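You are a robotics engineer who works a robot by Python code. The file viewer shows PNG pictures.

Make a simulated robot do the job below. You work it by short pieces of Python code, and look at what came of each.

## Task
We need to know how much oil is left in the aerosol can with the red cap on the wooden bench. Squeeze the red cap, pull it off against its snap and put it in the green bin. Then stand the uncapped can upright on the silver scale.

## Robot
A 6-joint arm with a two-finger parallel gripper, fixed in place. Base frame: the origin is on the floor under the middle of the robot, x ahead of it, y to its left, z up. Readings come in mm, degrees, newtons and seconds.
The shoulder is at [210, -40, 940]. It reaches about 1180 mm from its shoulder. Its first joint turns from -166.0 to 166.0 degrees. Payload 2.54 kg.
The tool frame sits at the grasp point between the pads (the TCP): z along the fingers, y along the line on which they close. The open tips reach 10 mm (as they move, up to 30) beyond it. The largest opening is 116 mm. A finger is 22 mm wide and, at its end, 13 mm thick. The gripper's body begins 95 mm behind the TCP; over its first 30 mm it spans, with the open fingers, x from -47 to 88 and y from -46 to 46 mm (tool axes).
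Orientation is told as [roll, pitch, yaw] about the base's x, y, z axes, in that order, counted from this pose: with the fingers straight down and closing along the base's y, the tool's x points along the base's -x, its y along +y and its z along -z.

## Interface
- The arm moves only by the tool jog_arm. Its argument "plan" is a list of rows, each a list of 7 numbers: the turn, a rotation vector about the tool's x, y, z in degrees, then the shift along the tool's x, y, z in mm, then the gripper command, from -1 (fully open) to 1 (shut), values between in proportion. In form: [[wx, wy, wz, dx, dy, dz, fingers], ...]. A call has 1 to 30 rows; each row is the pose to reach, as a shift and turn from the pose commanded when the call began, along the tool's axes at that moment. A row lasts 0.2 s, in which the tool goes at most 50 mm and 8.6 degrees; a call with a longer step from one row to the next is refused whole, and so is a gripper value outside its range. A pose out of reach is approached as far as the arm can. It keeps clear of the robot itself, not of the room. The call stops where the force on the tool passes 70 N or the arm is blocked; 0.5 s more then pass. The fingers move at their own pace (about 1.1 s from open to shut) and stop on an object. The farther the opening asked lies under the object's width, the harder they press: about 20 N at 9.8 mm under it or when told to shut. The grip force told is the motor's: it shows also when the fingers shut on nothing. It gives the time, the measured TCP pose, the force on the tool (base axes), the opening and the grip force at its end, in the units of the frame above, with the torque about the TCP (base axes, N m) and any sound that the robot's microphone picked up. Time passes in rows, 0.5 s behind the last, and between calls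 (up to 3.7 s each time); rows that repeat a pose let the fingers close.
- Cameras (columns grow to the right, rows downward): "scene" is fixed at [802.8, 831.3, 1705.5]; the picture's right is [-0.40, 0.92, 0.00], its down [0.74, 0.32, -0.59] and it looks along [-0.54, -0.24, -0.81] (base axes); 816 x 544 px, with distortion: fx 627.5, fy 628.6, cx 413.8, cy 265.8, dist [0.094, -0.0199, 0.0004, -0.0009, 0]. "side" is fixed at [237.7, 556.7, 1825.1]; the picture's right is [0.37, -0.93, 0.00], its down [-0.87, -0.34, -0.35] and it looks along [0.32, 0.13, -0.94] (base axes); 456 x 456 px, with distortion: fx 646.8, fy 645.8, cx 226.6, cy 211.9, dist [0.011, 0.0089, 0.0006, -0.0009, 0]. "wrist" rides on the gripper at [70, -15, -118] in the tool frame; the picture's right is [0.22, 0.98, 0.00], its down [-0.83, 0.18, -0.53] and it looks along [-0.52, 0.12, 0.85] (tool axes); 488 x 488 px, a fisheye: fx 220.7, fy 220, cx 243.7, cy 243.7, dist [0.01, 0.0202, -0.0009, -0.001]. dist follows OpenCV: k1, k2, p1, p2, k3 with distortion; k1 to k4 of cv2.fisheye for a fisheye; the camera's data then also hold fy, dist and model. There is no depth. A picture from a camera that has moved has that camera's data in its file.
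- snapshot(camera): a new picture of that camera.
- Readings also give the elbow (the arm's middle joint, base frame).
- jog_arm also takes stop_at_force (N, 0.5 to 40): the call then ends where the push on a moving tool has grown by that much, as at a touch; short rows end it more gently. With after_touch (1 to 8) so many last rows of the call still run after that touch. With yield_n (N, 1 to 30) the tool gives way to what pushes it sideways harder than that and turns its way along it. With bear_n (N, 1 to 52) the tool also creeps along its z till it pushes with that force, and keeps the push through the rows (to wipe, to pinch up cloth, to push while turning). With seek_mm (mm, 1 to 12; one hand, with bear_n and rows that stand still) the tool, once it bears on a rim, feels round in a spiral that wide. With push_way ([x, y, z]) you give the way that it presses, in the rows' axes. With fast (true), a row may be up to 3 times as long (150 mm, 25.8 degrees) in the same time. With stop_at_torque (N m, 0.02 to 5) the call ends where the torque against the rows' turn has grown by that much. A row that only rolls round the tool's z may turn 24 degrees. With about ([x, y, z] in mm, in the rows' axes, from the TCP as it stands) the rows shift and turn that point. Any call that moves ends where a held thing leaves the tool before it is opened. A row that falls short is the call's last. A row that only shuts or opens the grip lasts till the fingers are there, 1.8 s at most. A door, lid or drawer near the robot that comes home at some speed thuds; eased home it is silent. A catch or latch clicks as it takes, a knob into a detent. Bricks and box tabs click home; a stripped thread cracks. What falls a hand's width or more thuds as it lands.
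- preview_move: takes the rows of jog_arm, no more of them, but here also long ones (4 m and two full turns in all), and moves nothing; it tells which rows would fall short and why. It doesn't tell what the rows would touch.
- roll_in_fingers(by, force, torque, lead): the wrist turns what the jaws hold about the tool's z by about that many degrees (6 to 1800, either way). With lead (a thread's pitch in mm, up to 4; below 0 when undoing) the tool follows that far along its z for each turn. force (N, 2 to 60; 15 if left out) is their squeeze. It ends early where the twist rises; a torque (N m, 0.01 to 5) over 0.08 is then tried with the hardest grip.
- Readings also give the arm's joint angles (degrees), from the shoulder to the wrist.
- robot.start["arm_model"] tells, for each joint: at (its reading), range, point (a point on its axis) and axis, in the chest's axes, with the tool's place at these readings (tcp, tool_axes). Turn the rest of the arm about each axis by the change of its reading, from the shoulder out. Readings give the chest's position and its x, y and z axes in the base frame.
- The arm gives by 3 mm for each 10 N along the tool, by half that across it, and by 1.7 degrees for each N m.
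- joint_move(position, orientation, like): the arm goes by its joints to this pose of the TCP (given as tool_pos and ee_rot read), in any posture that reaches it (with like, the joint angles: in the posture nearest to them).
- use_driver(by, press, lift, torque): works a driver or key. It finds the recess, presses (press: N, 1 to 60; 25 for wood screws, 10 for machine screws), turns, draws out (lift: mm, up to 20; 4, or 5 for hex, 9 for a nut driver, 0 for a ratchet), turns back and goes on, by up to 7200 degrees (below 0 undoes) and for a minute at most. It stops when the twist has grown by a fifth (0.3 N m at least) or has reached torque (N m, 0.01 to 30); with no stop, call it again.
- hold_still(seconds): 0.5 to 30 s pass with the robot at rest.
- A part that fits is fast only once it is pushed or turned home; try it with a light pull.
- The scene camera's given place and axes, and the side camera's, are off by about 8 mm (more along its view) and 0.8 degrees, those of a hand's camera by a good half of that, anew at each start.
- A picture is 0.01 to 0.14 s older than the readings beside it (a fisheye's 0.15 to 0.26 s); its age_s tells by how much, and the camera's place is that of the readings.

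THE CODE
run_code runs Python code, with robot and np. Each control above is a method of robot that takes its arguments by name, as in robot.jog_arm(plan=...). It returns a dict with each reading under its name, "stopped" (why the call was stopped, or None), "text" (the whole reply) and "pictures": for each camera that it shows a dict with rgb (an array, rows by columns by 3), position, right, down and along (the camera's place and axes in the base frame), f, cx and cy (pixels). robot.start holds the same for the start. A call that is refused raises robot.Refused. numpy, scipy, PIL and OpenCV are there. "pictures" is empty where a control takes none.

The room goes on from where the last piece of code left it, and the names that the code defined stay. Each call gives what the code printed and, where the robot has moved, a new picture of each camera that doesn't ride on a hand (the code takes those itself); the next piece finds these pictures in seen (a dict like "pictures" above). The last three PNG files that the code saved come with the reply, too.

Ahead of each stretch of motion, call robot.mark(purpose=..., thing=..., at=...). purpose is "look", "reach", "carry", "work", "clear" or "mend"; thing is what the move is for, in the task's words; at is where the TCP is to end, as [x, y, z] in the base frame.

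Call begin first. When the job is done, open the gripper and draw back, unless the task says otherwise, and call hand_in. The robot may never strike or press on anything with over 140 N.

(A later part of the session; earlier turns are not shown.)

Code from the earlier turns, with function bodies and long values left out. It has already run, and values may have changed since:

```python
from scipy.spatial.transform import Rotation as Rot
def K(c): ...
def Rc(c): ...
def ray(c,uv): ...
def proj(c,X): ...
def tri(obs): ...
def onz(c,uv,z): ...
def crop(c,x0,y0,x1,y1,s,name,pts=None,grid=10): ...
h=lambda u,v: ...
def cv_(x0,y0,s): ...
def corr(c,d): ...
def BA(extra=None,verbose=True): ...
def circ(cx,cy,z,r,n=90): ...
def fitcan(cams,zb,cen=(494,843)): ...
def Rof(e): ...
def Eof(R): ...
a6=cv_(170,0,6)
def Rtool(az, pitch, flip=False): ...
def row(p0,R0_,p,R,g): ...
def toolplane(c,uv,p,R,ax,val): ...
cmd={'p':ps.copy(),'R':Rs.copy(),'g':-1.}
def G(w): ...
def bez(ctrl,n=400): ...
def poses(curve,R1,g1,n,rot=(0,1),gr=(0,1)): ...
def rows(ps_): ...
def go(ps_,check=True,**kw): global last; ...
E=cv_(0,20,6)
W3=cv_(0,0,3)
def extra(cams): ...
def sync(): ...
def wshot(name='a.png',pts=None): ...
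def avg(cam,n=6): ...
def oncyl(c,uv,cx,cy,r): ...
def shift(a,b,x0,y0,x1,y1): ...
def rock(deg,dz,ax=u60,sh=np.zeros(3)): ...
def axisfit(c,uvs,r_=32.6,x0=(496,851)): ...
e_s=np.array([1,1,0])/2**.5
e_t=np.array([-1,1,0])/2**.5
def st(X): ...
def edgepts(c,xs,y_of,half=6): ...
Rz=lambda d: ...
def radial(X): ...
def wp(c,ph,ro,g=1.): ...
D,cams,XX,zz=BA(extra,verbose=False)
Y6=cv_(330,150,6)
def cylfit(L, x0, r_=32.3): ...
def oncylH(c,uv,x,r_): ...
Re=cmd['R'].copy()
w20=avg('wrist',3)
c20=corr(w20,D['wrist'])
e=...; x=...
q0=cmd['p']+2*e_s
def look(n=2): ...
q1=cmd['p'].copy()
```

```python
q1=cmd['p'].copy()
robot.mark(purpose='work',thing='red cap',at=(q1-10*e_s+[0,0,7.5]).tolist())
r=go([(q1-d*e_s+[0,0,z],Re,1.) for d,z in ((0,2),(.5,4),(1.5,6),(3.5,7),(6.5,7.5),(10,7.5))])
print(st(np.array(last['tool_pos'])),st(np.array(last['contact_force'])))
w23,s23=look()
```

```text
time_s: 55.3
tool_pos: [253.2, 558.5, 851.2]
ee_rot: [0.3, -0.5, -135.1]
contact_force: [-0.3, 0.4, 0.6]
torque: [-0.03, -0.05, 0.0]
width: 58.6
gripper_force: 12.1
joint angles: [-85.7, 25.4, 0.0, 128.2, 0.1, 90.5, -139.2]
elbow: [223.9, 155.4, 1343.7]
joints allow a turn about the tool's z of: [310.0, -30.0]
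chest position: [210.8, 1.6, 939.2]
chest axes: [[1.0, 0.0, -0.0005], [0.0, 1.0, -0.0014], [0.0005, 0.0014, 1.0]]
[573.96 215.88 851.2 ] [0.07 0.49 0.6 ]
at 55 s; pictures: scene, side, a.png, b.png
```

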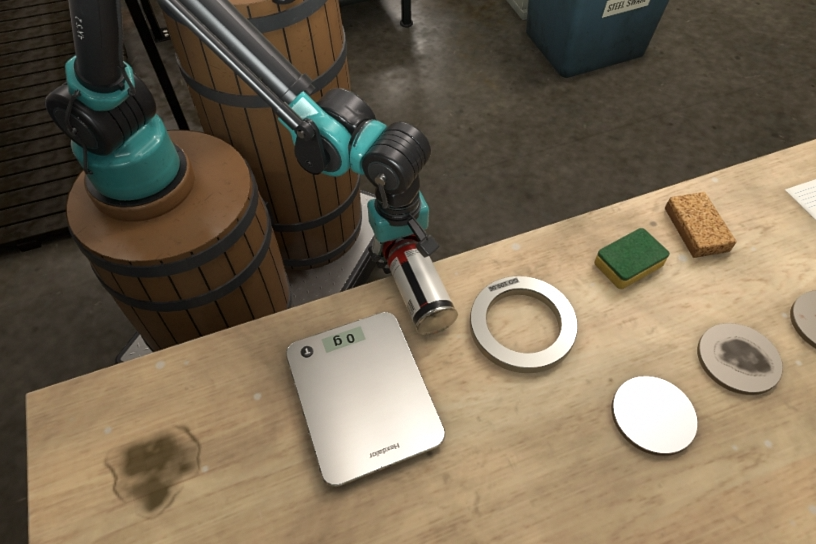

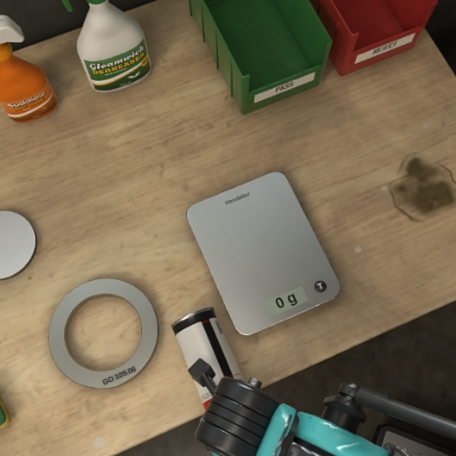

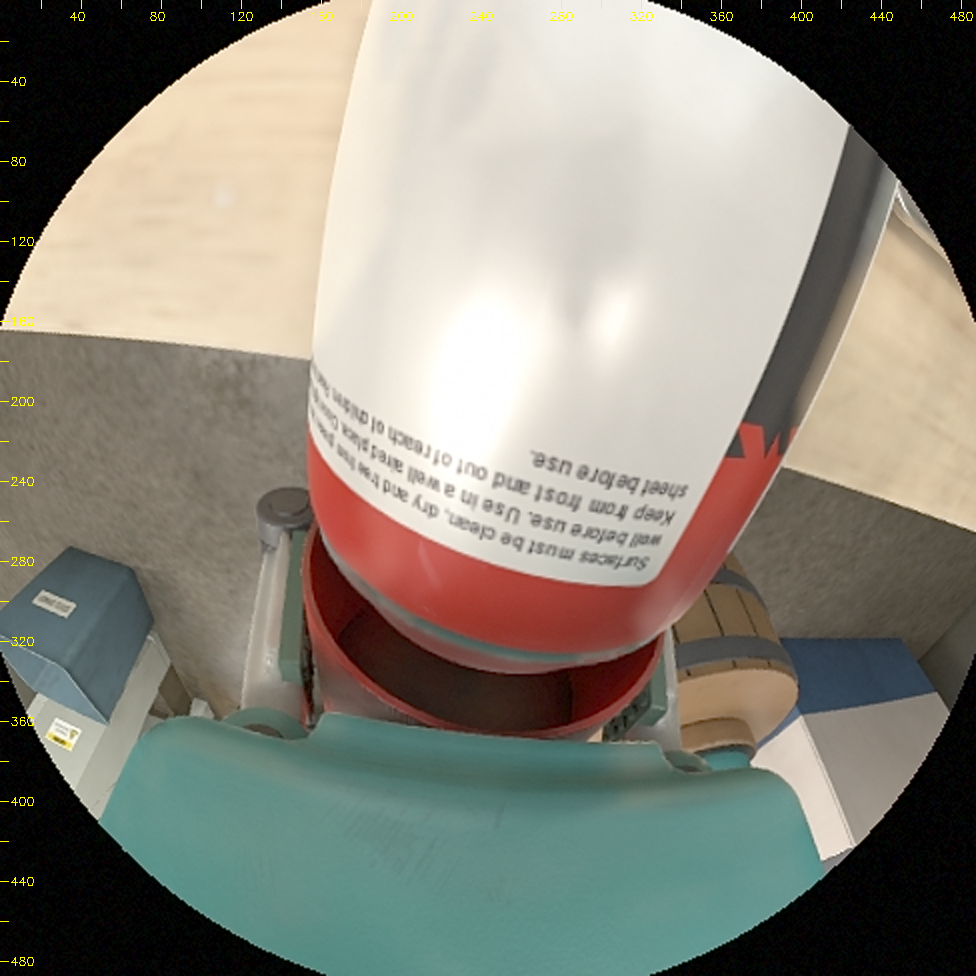

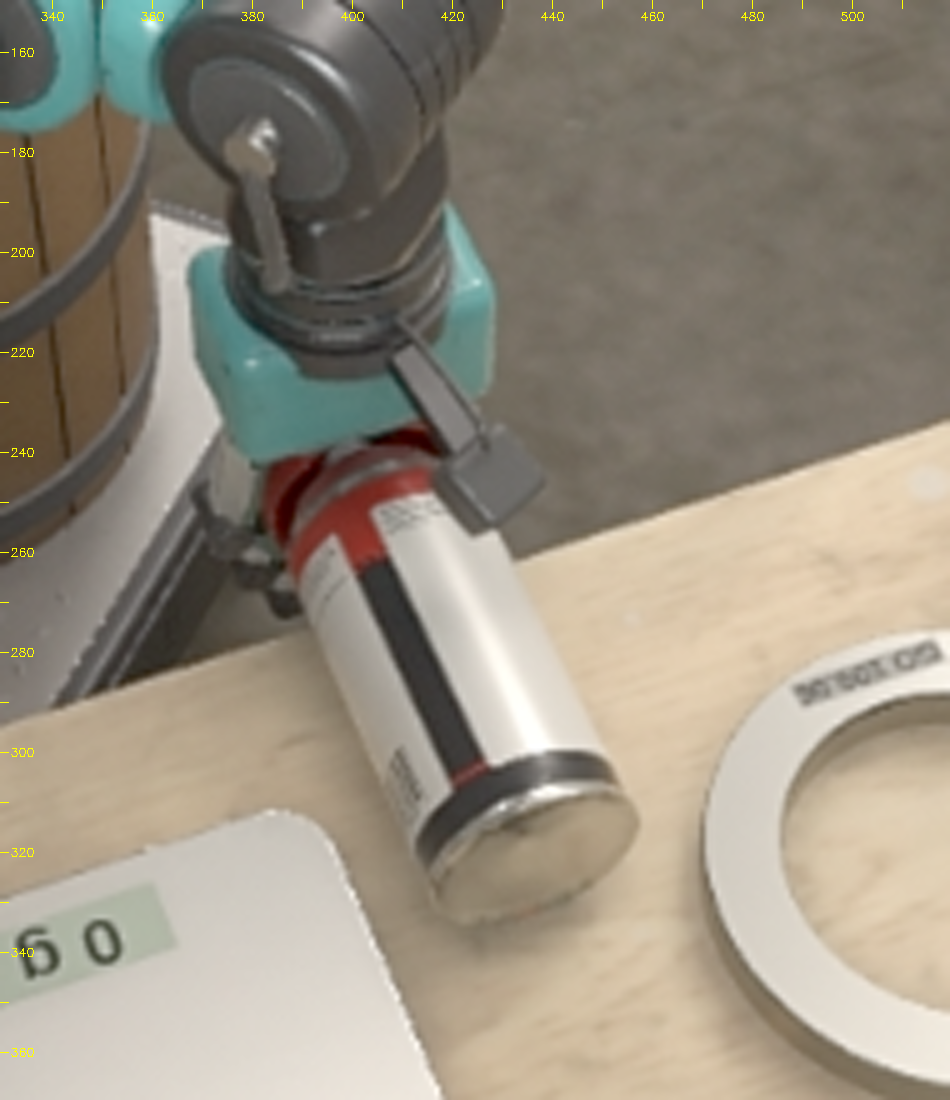

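```python
sync();cmd['R']=Re;p0=cmd['p'].copy()
def S(s,t,z): return s*e_s+t*e_t+np.array([0,0,z])
Rb=Rtool(45,40)@Rz(-177)
drop=S(1162,-61,916);over=S(1105,-61,1015)
c_a=bez([p0,S(540,216,852)],40);c_b=bez([S(540,216,852),S(515,216,852),S(515,216,900)],60)
c_c=bez([S(515,216,900),S(515,216,1090),S(800,-61,1110),S(1040,-61,1090),over],400)
robot.mark(purpose='carry',thing='red cap',at=drop.tolist())
L=poses(np.r_[c_a,c_b[1:],c_c[1:]],Rb,1.,29,rot=(.16,.92))
print(robot.preview_move(plan=rows(L+[(drop,Rb,1.)]))['text'])
print(np.array([st(q[0]) for q in L]).round().tolist())
r=go(L)
w24=avg('wrist',2);crop(w24,0,0,488,488,3,'a.png',grid=20)
d24=avg('side',2);crop(d24,150,0,400,200,5,'b.png')
```

```text
every row is in reach
[[571.0, 216.0, 851.0], [564.0, 216.0, 851.0], [552.0, 216.0, 852.0], [535.0, 216.0, 853.0], [520.0, 216.0, 867.0], [515.0, 216.0, 893.0], [517.0, 214.0, 922.0], [525.0, 207.0, 954.0], [541.0, 192.0, 983.0], [565.0, 173.0, 1008.0], [593.0, 150.0, 1029.0], [626.0, 126.0, 1045.0], [661.0, 101.0, 1058.0], [699.0, 77.0, 1068.0], [738.0, 54.0, 1075.0], [778.0, 32.0, 1080.0], [819.0, 12.0, 1082.0], [859.0, -6.0, 1083.0], [898.0, -21.0, 1081.0], [935.0, -34.0, 1077.0], [970.0, -44.0, 1072.0], [1002.0, -51.0, 1066.0], [1031.0, -56.0, 1058.0], [1055.0, -59.0, 1049.0], [1074.0, -60.0, 1039.0], [1088.0, -61.0, 1030.0], [1098.0, -61.0, 1022.0], [1103.0, -61.0, 1017.0], [1105.0, -61.0, 1015.0]]
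time_s: 61.3
tool_pos: [826.0, 737.1, 1013.2]
ee_rot: [-3.6, 49.6, -139.7]
contact_force: [-0.4, 0.0, -0.8]
torque: [0.01, 0.01, 0.01]
width: 58.6
gripper_force: 11.9
joint angles: [-53.0, 45.5, 0.0, 101.2, -9.2, 40.8, -164.8]
elbow: [401.1, 213.9, 1250.6]
joints allow a turn about the tool's z of: [330.0, 0.0]
chest position: [211.2, 1.9, 939.1]
chest axes: [[1.0, 0.0, -0.0009], [0.0, 1.0, -0.0017], [0.0009, 0.0017, 1.0]]
at 61 s; pictures: scene, side, a.png, b.png
```

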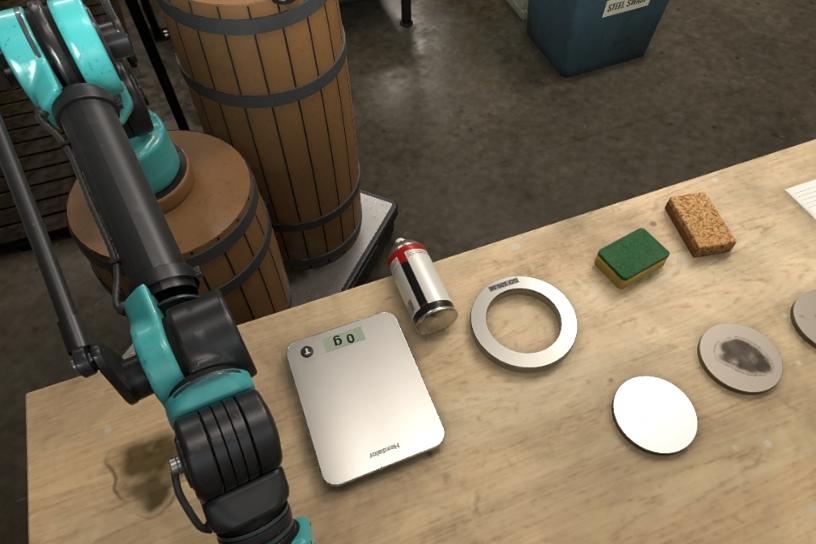

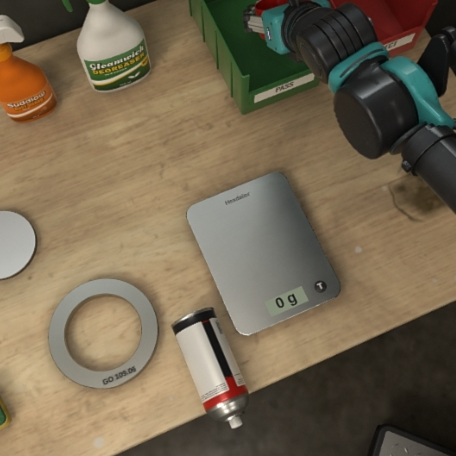

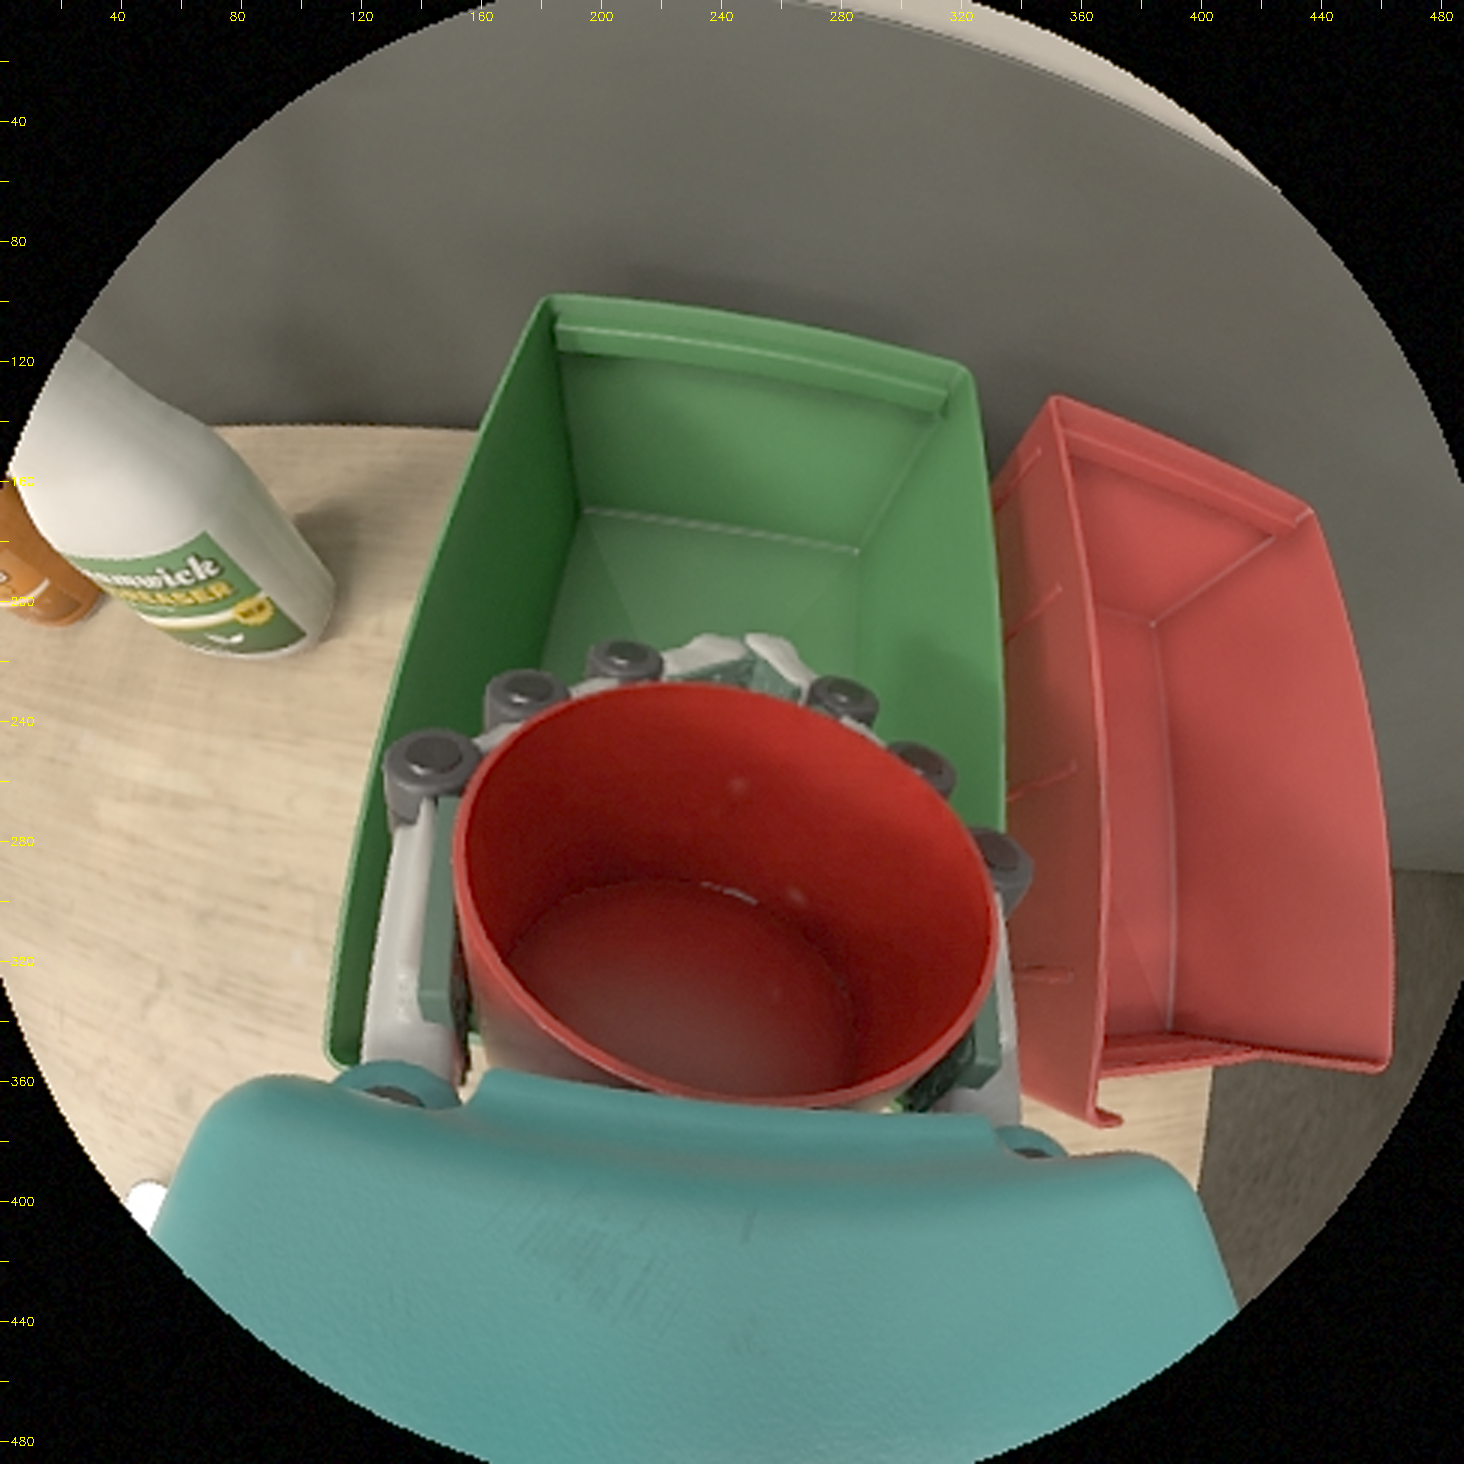

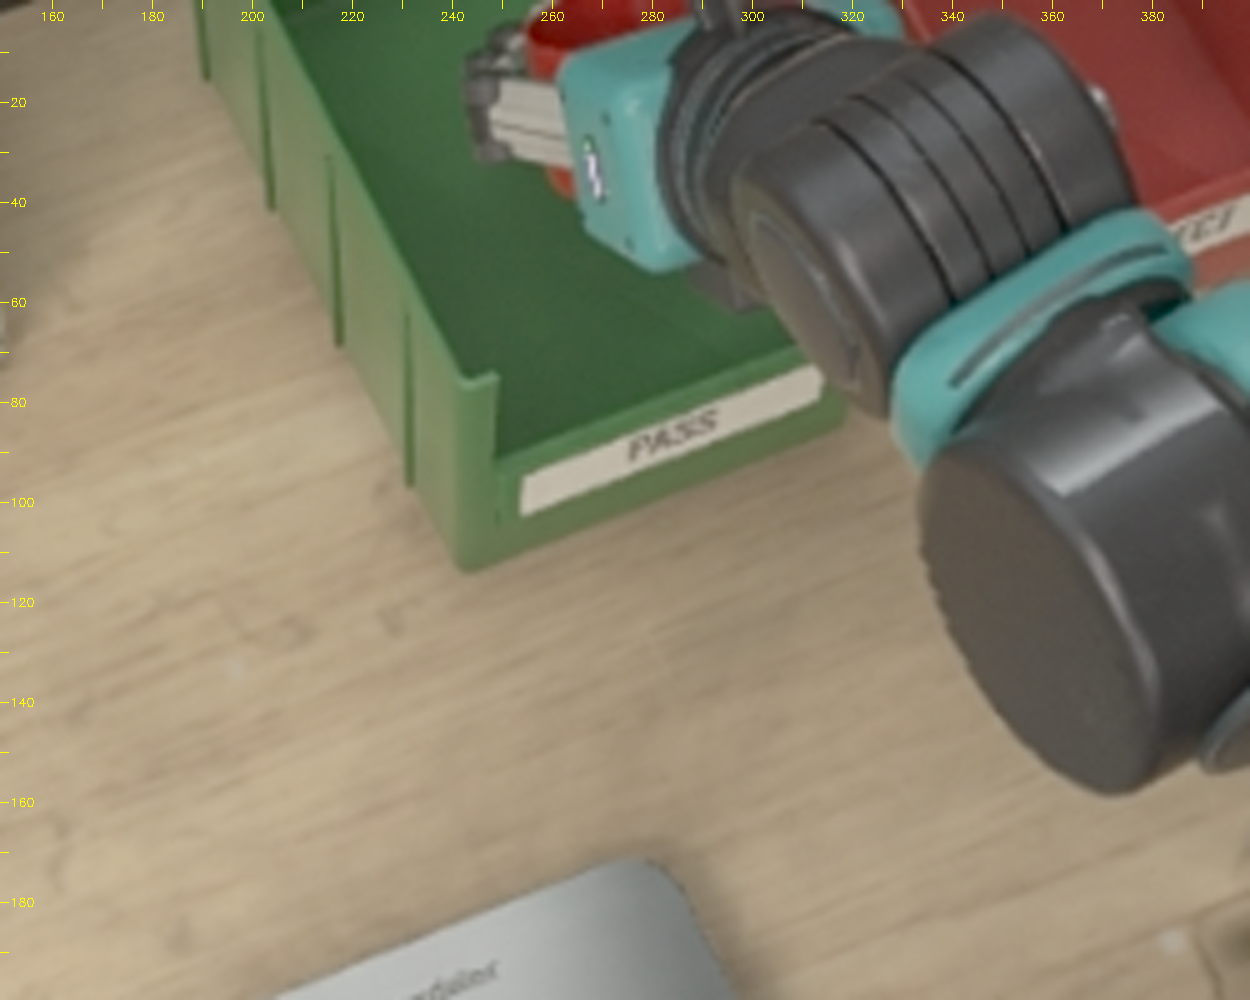

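```python
c24=corr(w24,D['wrist'])
for nm,p,z in [('backL',(545,296),1001),('backR',(970,368),1001),('frontL',(326,1058),1001),('midL',(420,600),1001),('midR',(1003,750),1001),('floorL',(581,511),883),('floorR',(858,552),883)]: print(nm,st(onz(c24,W3(*p),z)))
X,e=tri([(c24,W3(858,552)),(cams['w1'],E(371,913))]);print('floor',st(X),e)
X,e=tri([(c24,W3(326,1058)),(cams['sd'],a6(436,462))]);print('topL',st(X),e)
print(st(np.array(last['tool_pos'])))
```

```text
backL [1254.76   14.78 1001.  ]
backR [1256.37 -136.6  1001.  ]
frontL [1018.47   14.94 1001.  ]
midL [1130.77   15.14 1001.  ]
midR [1113.6  -136.69 1001.  ]
floorL [1244.98    6.67  883.  ]
floorR [1246.63 -128.79  883.  ]
floor [1249.37 -131.57  877.  ] [1.7, 1.7]
topL [1017.97   13.52 1001.84] [1.2, 1.2]
[1105.28  -62.86 1013.2 ]
at 61 s; pictures: none, as the robot has not moved
```

```python
cmd['p']=(cmd['p']+np.array(last['tool_pos']))/2
drop=S(1167,-61,915)
robot.mark(purpose='carry',thing='red cap',at=drop.tolist())
r=go(poses(bez([cmd['p'],S(1150,-61,975),drop]),Rb,1.,8))
robot.mark(purpose='clear',thing='red cap',at=drop.tolist())
r=go([(drop,Rb,G(76))])
w25=avg('wrist',2);crop(w25,0,0,488,488,2,'a.png',grid=20)
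```

```text
time_s: 63.4
tool_pos: [870.7, 781.4, 914.1]
ee_rot: [-3.6, 49.6, -139.7]
contact_force: [0.7, 0.3, 0.1]
torque: [0.02, -0.02, -0.01]
width: 58.6
gripper_force: 11.9
joint angles: [-52.4, 59.3, 0.0, 103.5, -8.4, 40.7, -165.7]
elbow: [444.2, 264.4, 1170.2]
joints allow a turn about the tool's z of: [330.0, 0.0]
chest position: [211.3, 2.1, 939.1]
chest axes: [[1.0, 0.0, -0.0009], [0.0, 1.0, -0.0019], [0.0009, 0.0019, 1.0]]
time_s: 64.1
tool_pos: [870.5, 781.9, 913.8]
ee_rot: [-3.6, 50.0, -139.5]
contact_force: [-0.2, 0.4, 0.9]
mean force: [0.11, -0.13, -0.14]
torque: [0.01, 0.02, 0.01]
width: 75.5
gripper_force: 0.1
joint angles: [-52.5, 59.2, 0.0, 103.8, -8.8, 40.4, -165.5]
elbow: [441.9, 261.6, 1169.1]
joints allow a turn about the tool's z of: [330.0, 0.0]
chest position: [211.3, 2.1, 939.1]
chest axes: [[1.0, 0.0, -0.0009], [0.0, 1.0, -0.0019], [0.0009, 0.0019, 1.0]]
at 64 s; pictures: scene, side, a.png
```

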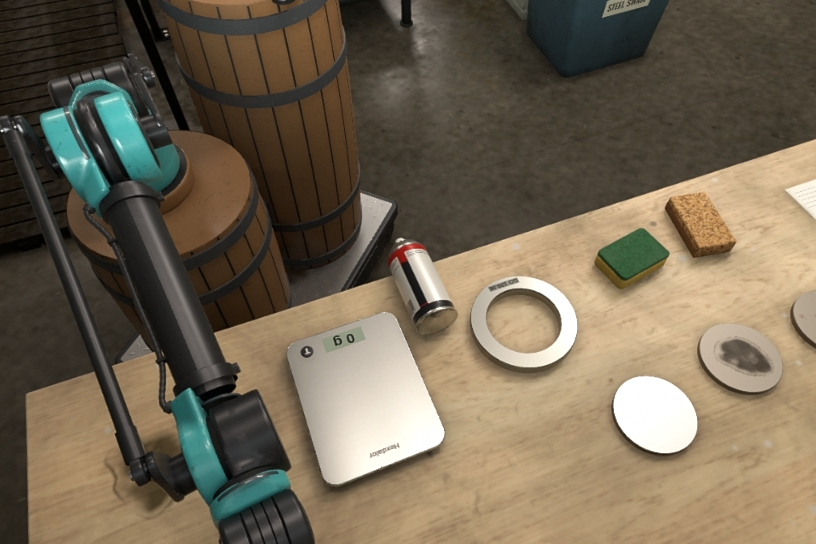

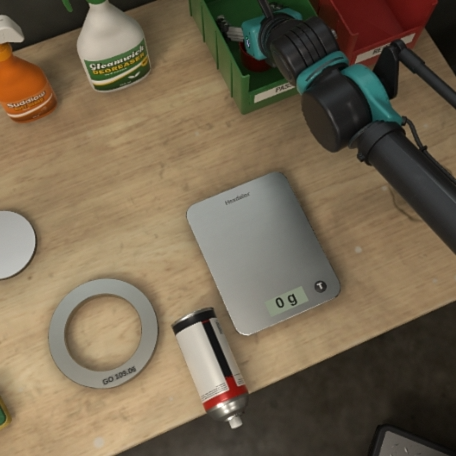

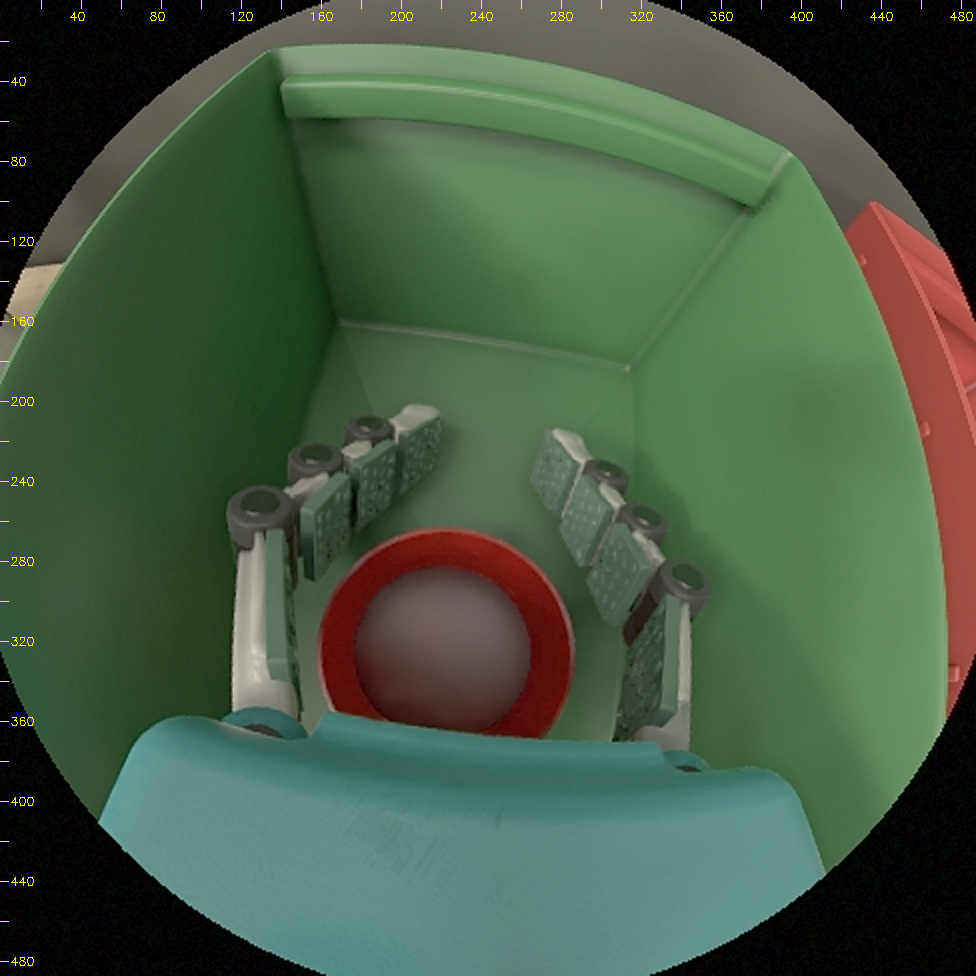

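```python
def circS(s,t,z,r,n=60):
    a=np.linspace(0,2*np.pi,n,endpoint=False);return np.array([S(s,t+r*np.cos(k),z+r*np.sin(k)) for k in a])
ovl=np.r_[circS(608,213,911.6,32.3),circS(737,213,911.6,32.3),circS(570,213,911.6,6)]
s26=avg('scene');d26=avg('side')
crop(s26,370,220,480,345,8,'a.png',pts=proj(cams['sc'],ovl));crop(d26,155,295,275,440,7,'b.png',pts=proj(cams['sd'],ovl))
```

```text
at 64 s; pictures: a.png, b.png
```

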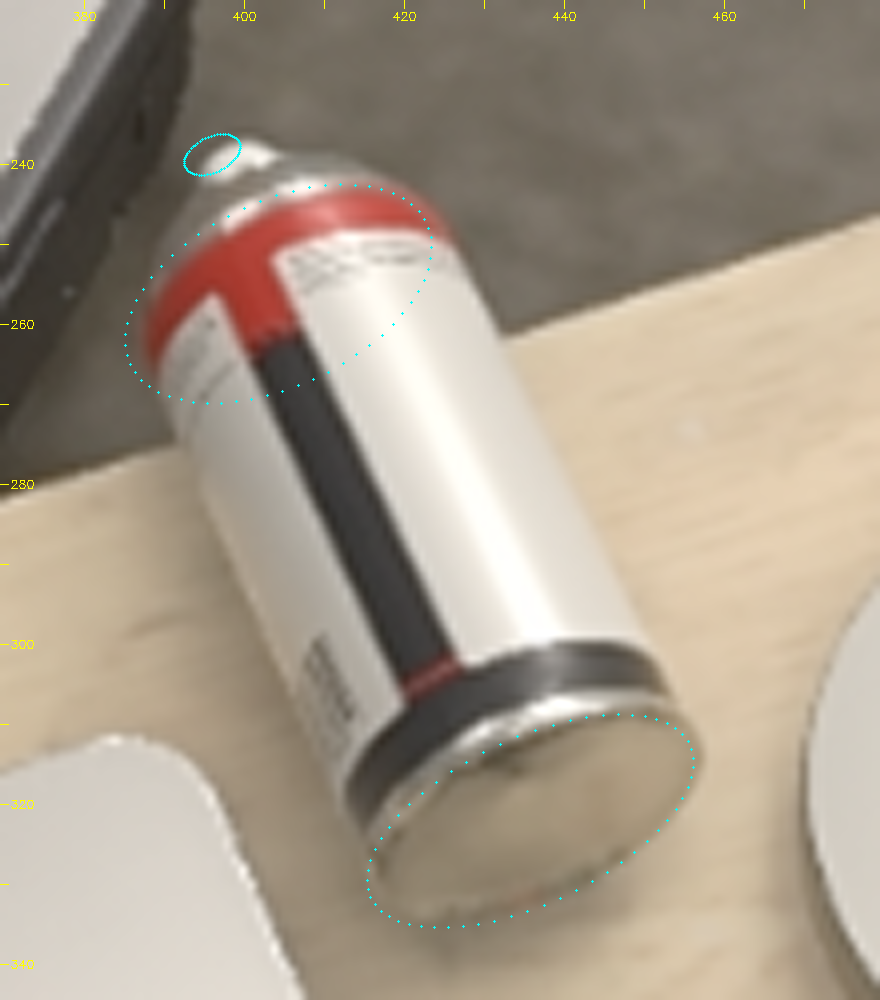

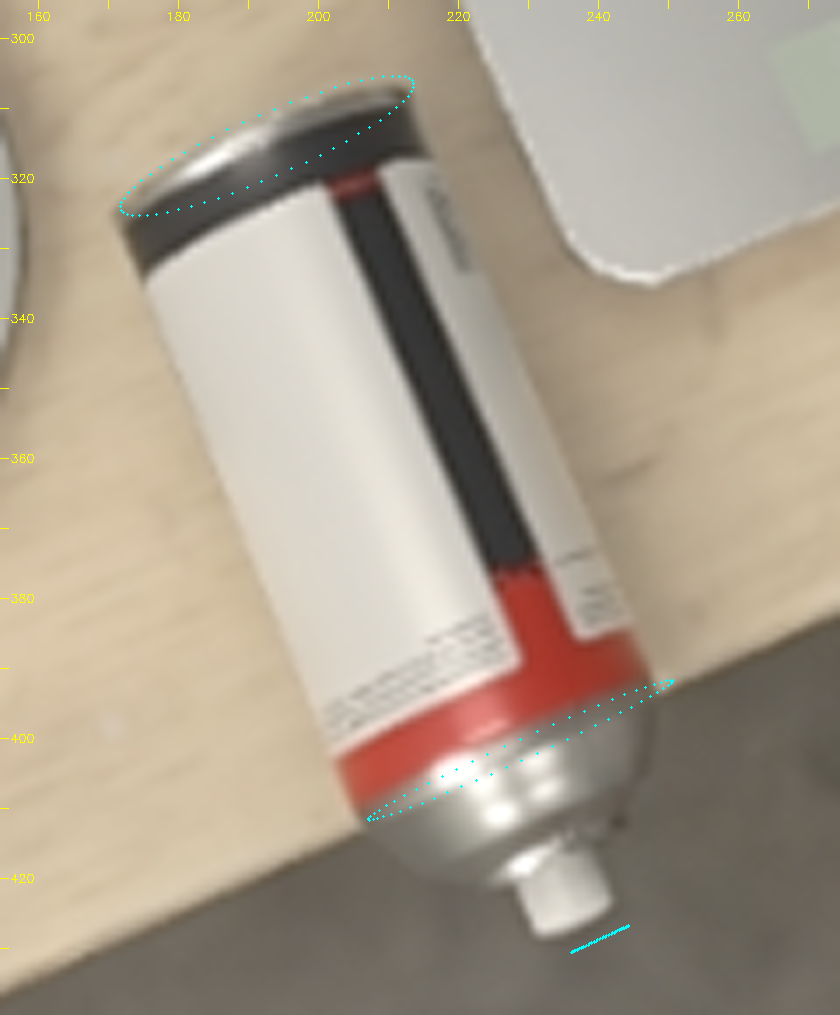

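```python
Rk=Rtool(44,60)@Rz(180)
gk=S(668,215,912)-12*Rk[:,2];pk=gk+[0,0,62]-10*e_s
p0=cmd['p'].copy()
robot.mark(purpose='reach',thing='uncapped can',at=gk.tolist())
c_a=bez([p0,S(1167,-61,960)],40)
c_b=bez([S(1167,-61,960),S(1167,-61,1100),S(1020,-61,1120),S(680,215,1100),pk],400)
L=poses(np.r_[c_a,c_b[1:]],Rk,G(86),26,rot=(.25,.95),gr=(.25,.5))
print(np.array([st(q[0]) for q in L]).round().tolist())
r=go(L)
w27=avg('wrist',2)
ovl=np.r_[circS(610,216,912,32.3),circS(735,214,912,32.3)]
crop(w27,0,0,488,488,3,'a.png',grid=20,pts=proj(corr(w27,D['wrist']),ovl));print(st(np.array(last['tool_pos'])),st(pk))
```

```text
[[1167.0, -61.0, 918.0], [1167.0, -61.0, 926.0], [1167.0, -61.0, 939.0], [1167.0, -61.0, 957.0], [1166.0, -61.0, 980.0], [1159.0, -60.0, 1006.0], [1144.0, -57.0, 1033.0], [1118.0, -49.0, 1055.0], [1086.0, -37.0, 1071.0], [1050.0, -22.0, 1082.0], [1013.0, -4.0, 1088.0], [974.0, 16.0, 1091.0], [936.0, 38.0, 1091.0], [898.0, 60.0, 1090.0], [861.0, 83.0, 1086.0], [825.0, 105.0, 1081.0], [792.0, 127.0, 1074.0], [761.0, 147.0, 1065.0], [733.0, 166.0, 1055.0], [709.0, 182.0, 1044.0], [689.0, 195.0, 1032.0], [673.0, 205.0, 1019.0], [662.0, 211.0, 1006.0], [655.0, 214.0, 994.0], [653.0, 215.0, 987.0], [652.0, 215.0, 984.0]]
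time_s: 69.7
tool_pos: [312.0, 613.6, 985.6]
ee_rot: [-0.2, 30.1, -136.4]
contact_force: [0.5, -0.3, 0.3]
torque: [0.0, -0.01, -0.01]
width: 85.7
gripper_force: 0.1
joint angles: [-88.8, 14.5, 0.0, 115.8, -22.2, 69.1, -130.8]
elbow: [209.1, 71.4, 1369.4]
joints allow a turn about the tool's z of: [300.0, -40.0]
chest position: [210.8, 1.4, 939.2]
chest axes: [[1.0, 0.0, -0.0005], [0.0, 1.0, -0.0012], [0.0005, 0.0012, 1.0]]
[654.5  213.26 985.6 ] [652.   215.1  984.39]
at 70 s; pictures: scene, side, a.png
```

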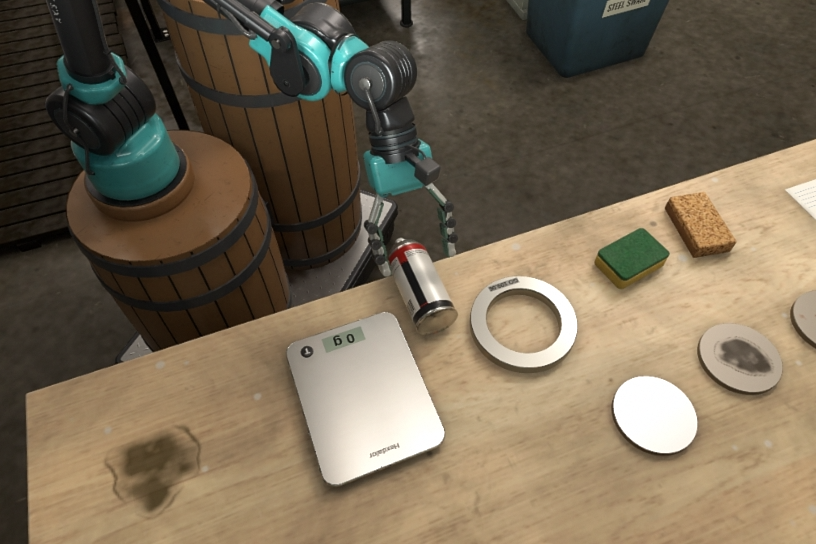

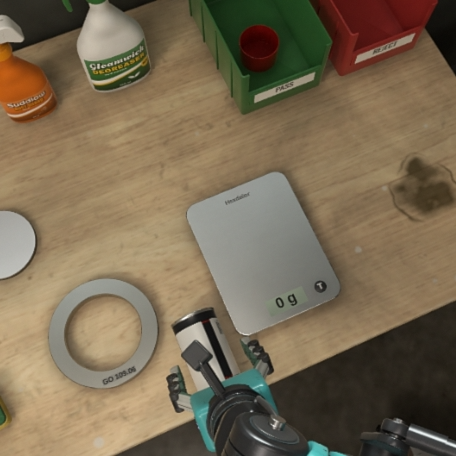

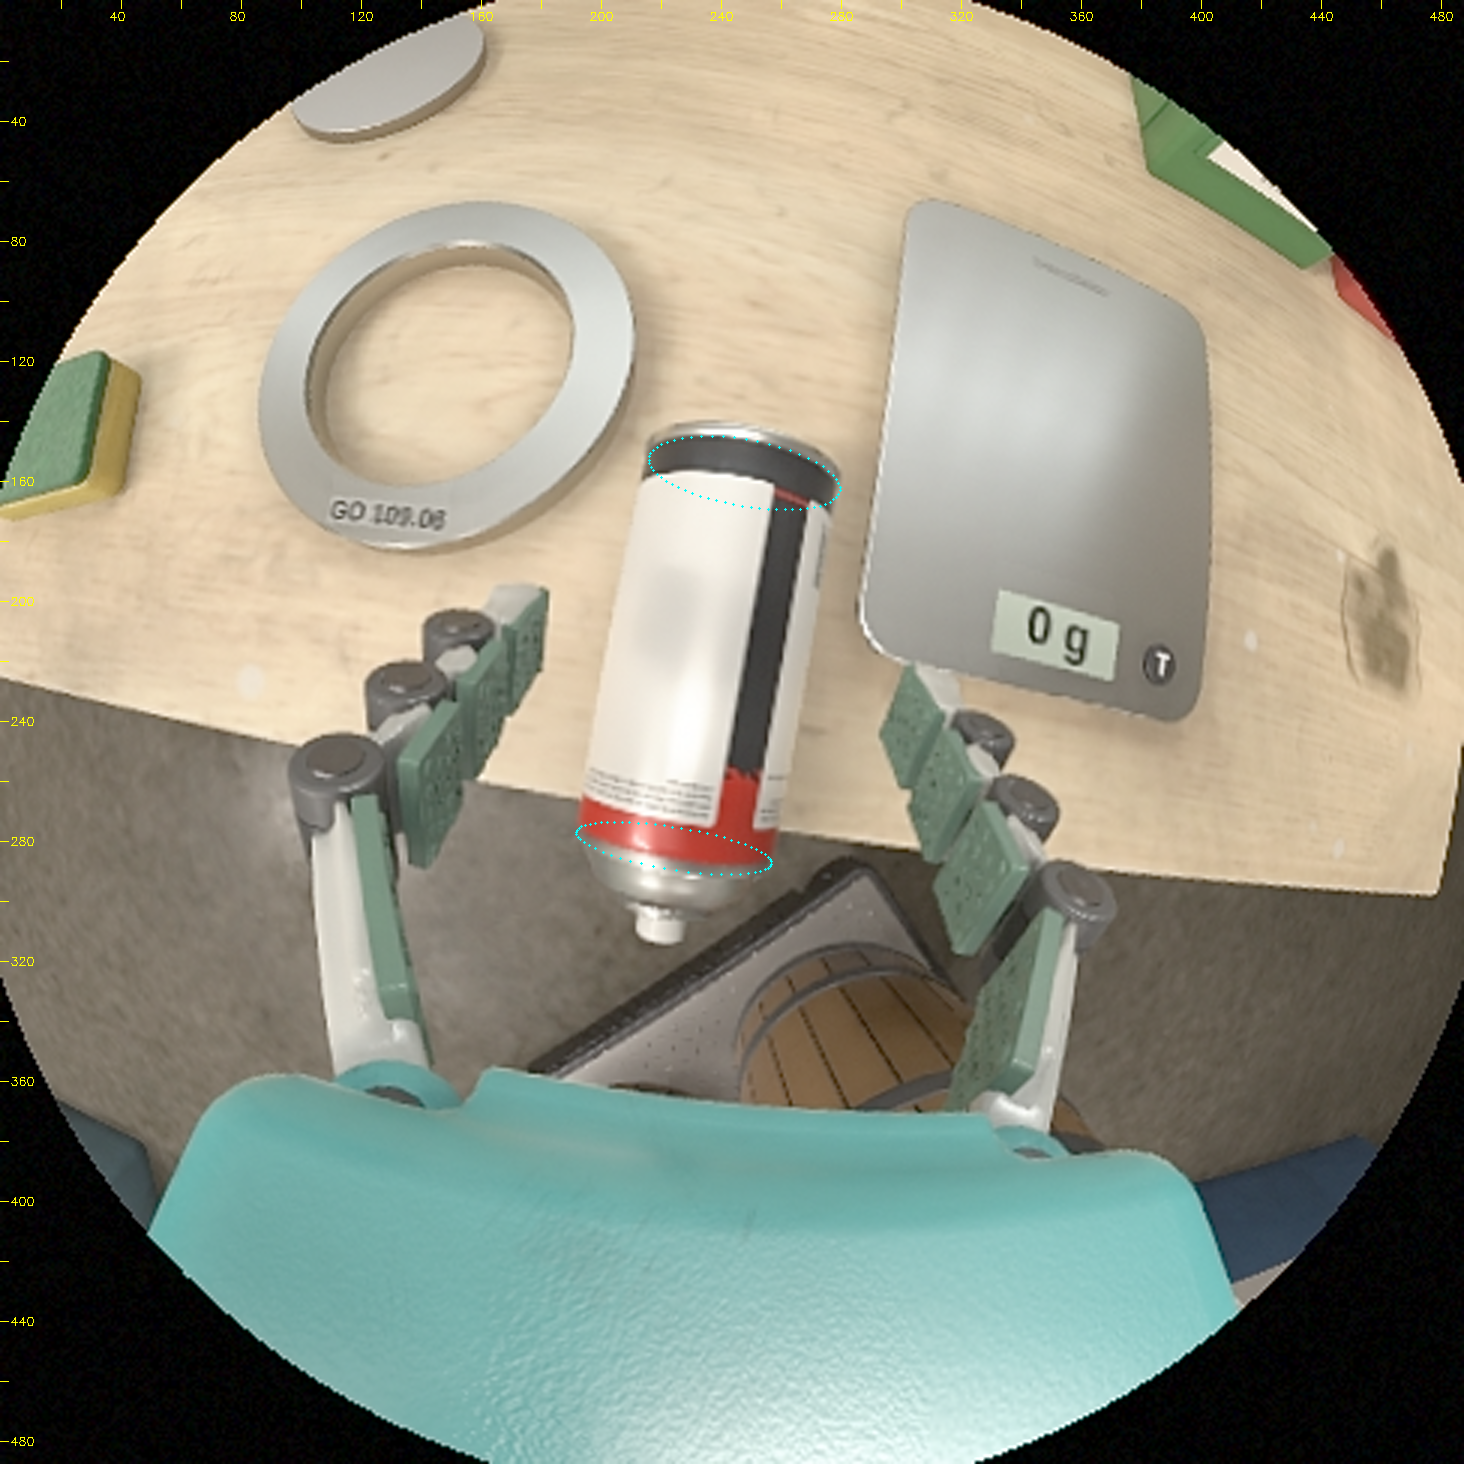

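```python
cmd['p']=(cmd['p']+2*np.array(last['tool_pos']))/3
gk=S(668,214.5,912)-12*Rk[:,2]
r=go(poses(bez([cmd['p'],gk+[0,0,25],gk]),Rk,G(80),7)+[(gk,Rk,G(68)),(gk,Rk,1.)])
w28=avg('wrist',2);crop(w28,0,0,488,488,3,'a.png',grid=20,pts=proj(corr(w28,D['wrist']),ovl));print(st(np.array(last['tool_pos'])),st(gk))
```

```text
time_s: 72.8
tool_pos: [316.2, 620.9, 924.4]
ee_rot: [-0.3, 30.1, -136.3]
contact_force: [1.2, 1.5, 1.2]
mean force: [0.38, 0.7, 1.39]
torque: [0.17, -0.06, 0.07]
width: 65.1
gripper_force: 19.6
joint angles: [-88.4, 19.5, 0.0, 124.3, -22.0, 69.0, -131.2]
elbow: [211.6, 107.9, 1361.1]
joints allow a turn about the tool's z of: [300.0, -40.0]
chest position: [210.8, 1.5, 939.2]
chest axes: [[1.0, 0.0, -0.0005], [0.0, 1.0, -0.0013], [0.0005, 0.0013, 1.0]]
[662.63 215.46 924.4 ] [662.   214.6  922.39]
at 73 s; pictures: scene, side, a.png
```

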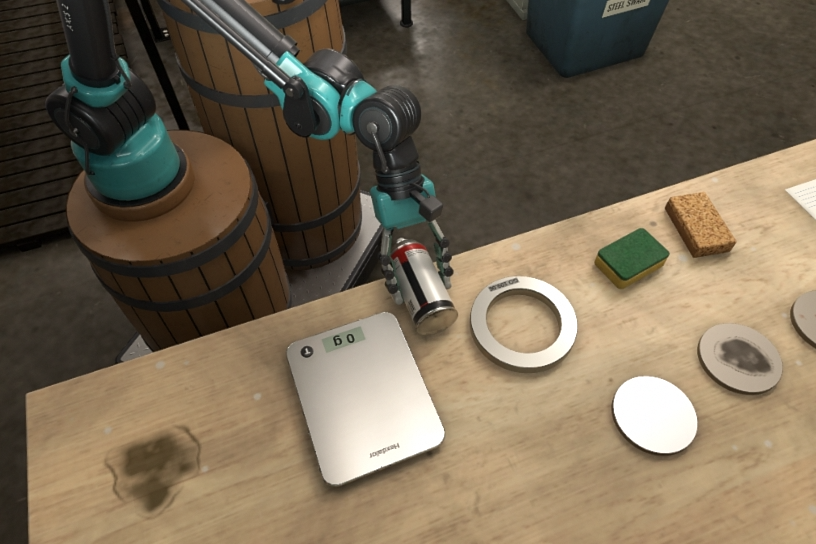

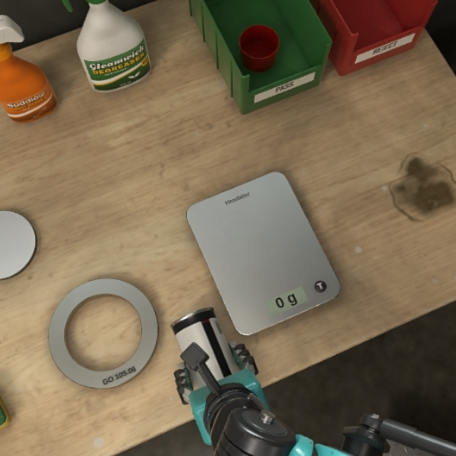

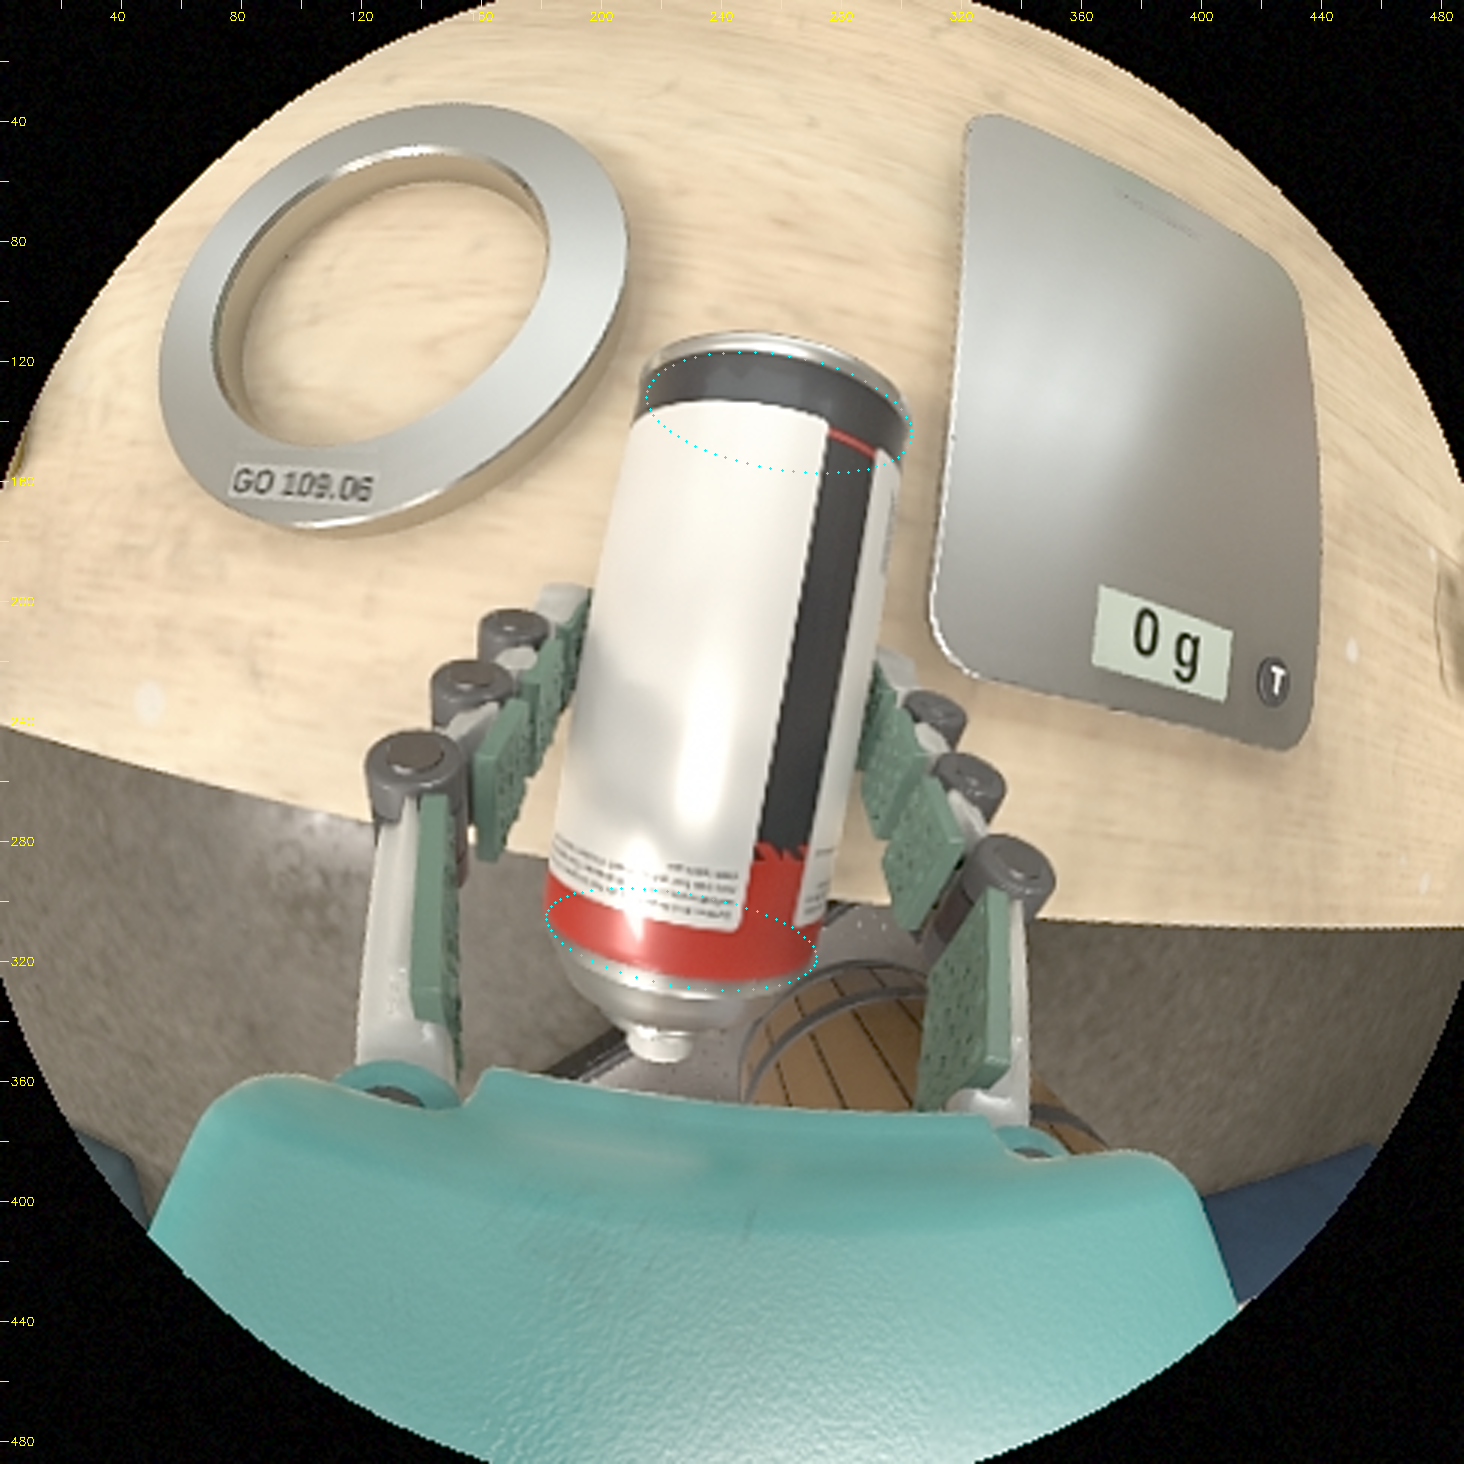

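```python
sync();pg,Rg2=cmd['p'].copy(),cmd['R'].copy();cmd['R']=Rk
botT=Rg2.T@(S(739,214.5,912)-pg);aT=Rg2.T@(S(1,-.016,0));gT=np.array([0,0,14.]);print(botT,aT)
Rf=Rtool(66,30);place=S(798,80,897.5)-Rf@botT
g0=pg+Rk@gT;g1=place+Rf@gT+[0,0,14]
cur=bez([g0,g0+[0,0,150],g1+[0,0,95],g1],1001)
L=[];n=30
tt=np.arange(1,n+1)/n;v=np.minimum(1,np.minimum((tt-.5/n)/.15,(1-tt+.5/n)/.15));uu=np.cumsum(v)/v.sum()
for u in uu:
    k=np.clip((u-.05)/.9,0,1);Rr=Rtool(44+22*k,60-30*k**1.3)@Rz(-180+180*k)
    L.append((cur[int(round(u*1000))]-Rr@gT,Rr,1.))
print([round((q[0]+q[1]@botT)[2]-32.5*np.sqrt(max(0,1-(q[1]@aT)[2]**2))) for q in L])
print(max(np.degrees(Rot.from_matrix(a[1].T@b[1]).magnitude()) for a,b in zip(L,L[1:])))
robot.mark(purpose='carry',thing='uncapped can',at=place.tolist())
r=go(L)
w29=avg('wrist',2);s29=avg('scene',2)
bc=np.array(last['tool_pos'])+Rof(last['ee_rot'])@botT
ovl=np.r_[circ(*bc,32.3),circ(*bc[:2],bc[2]+128,32.3)]
crop(w29,0,0,488,488,2,'a.png',grid=20,pts=proj(corr(w29,D['wrist']),ovl));crop(s29,280,270,460,490,5,'b.png',pts=proj(cams['sc'],ovl))
```

```text
[59.85 -0.52 49.03] [ 0.87 -0.    0.5 ]
[881, 887, 896, 909, 924, 937, 949, 959, 967, 974, 978, 982, 983, 984, 983, 980, 977, 973, 969, 964, 958, 952, 946, 940, 934, 928, 922, 916, 913, 912]
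7.5560052934233575
time_s: 79.2
tool_pos: [501.3, 608.7, 983.5]
ee_rot: [-0.2, -59.8, 66.1]
contact_force: [-0.7, 0.0, -2.7]
torque: [-0.05, 0.0, 0.01]
width: 65.1
gripper_force: 19.6
joint angles: [-65.8, 13.5, 0.0, 131.9, 0.1, 30.1, -0.3]
elbow: [250.6, 54.2, 1372.6]
joints allow a turn about the tool's z of: [170.0, -170.0]
chest position: [211.0, 1.4, 939.2]
chest axes: [[1.0, 0.0, -0.0007], [0.0, 1.0, -0.0011], [0.0007, 0.0011, 1.0]]
at 79 s; pictures: scene, side, a.png, b.png
```

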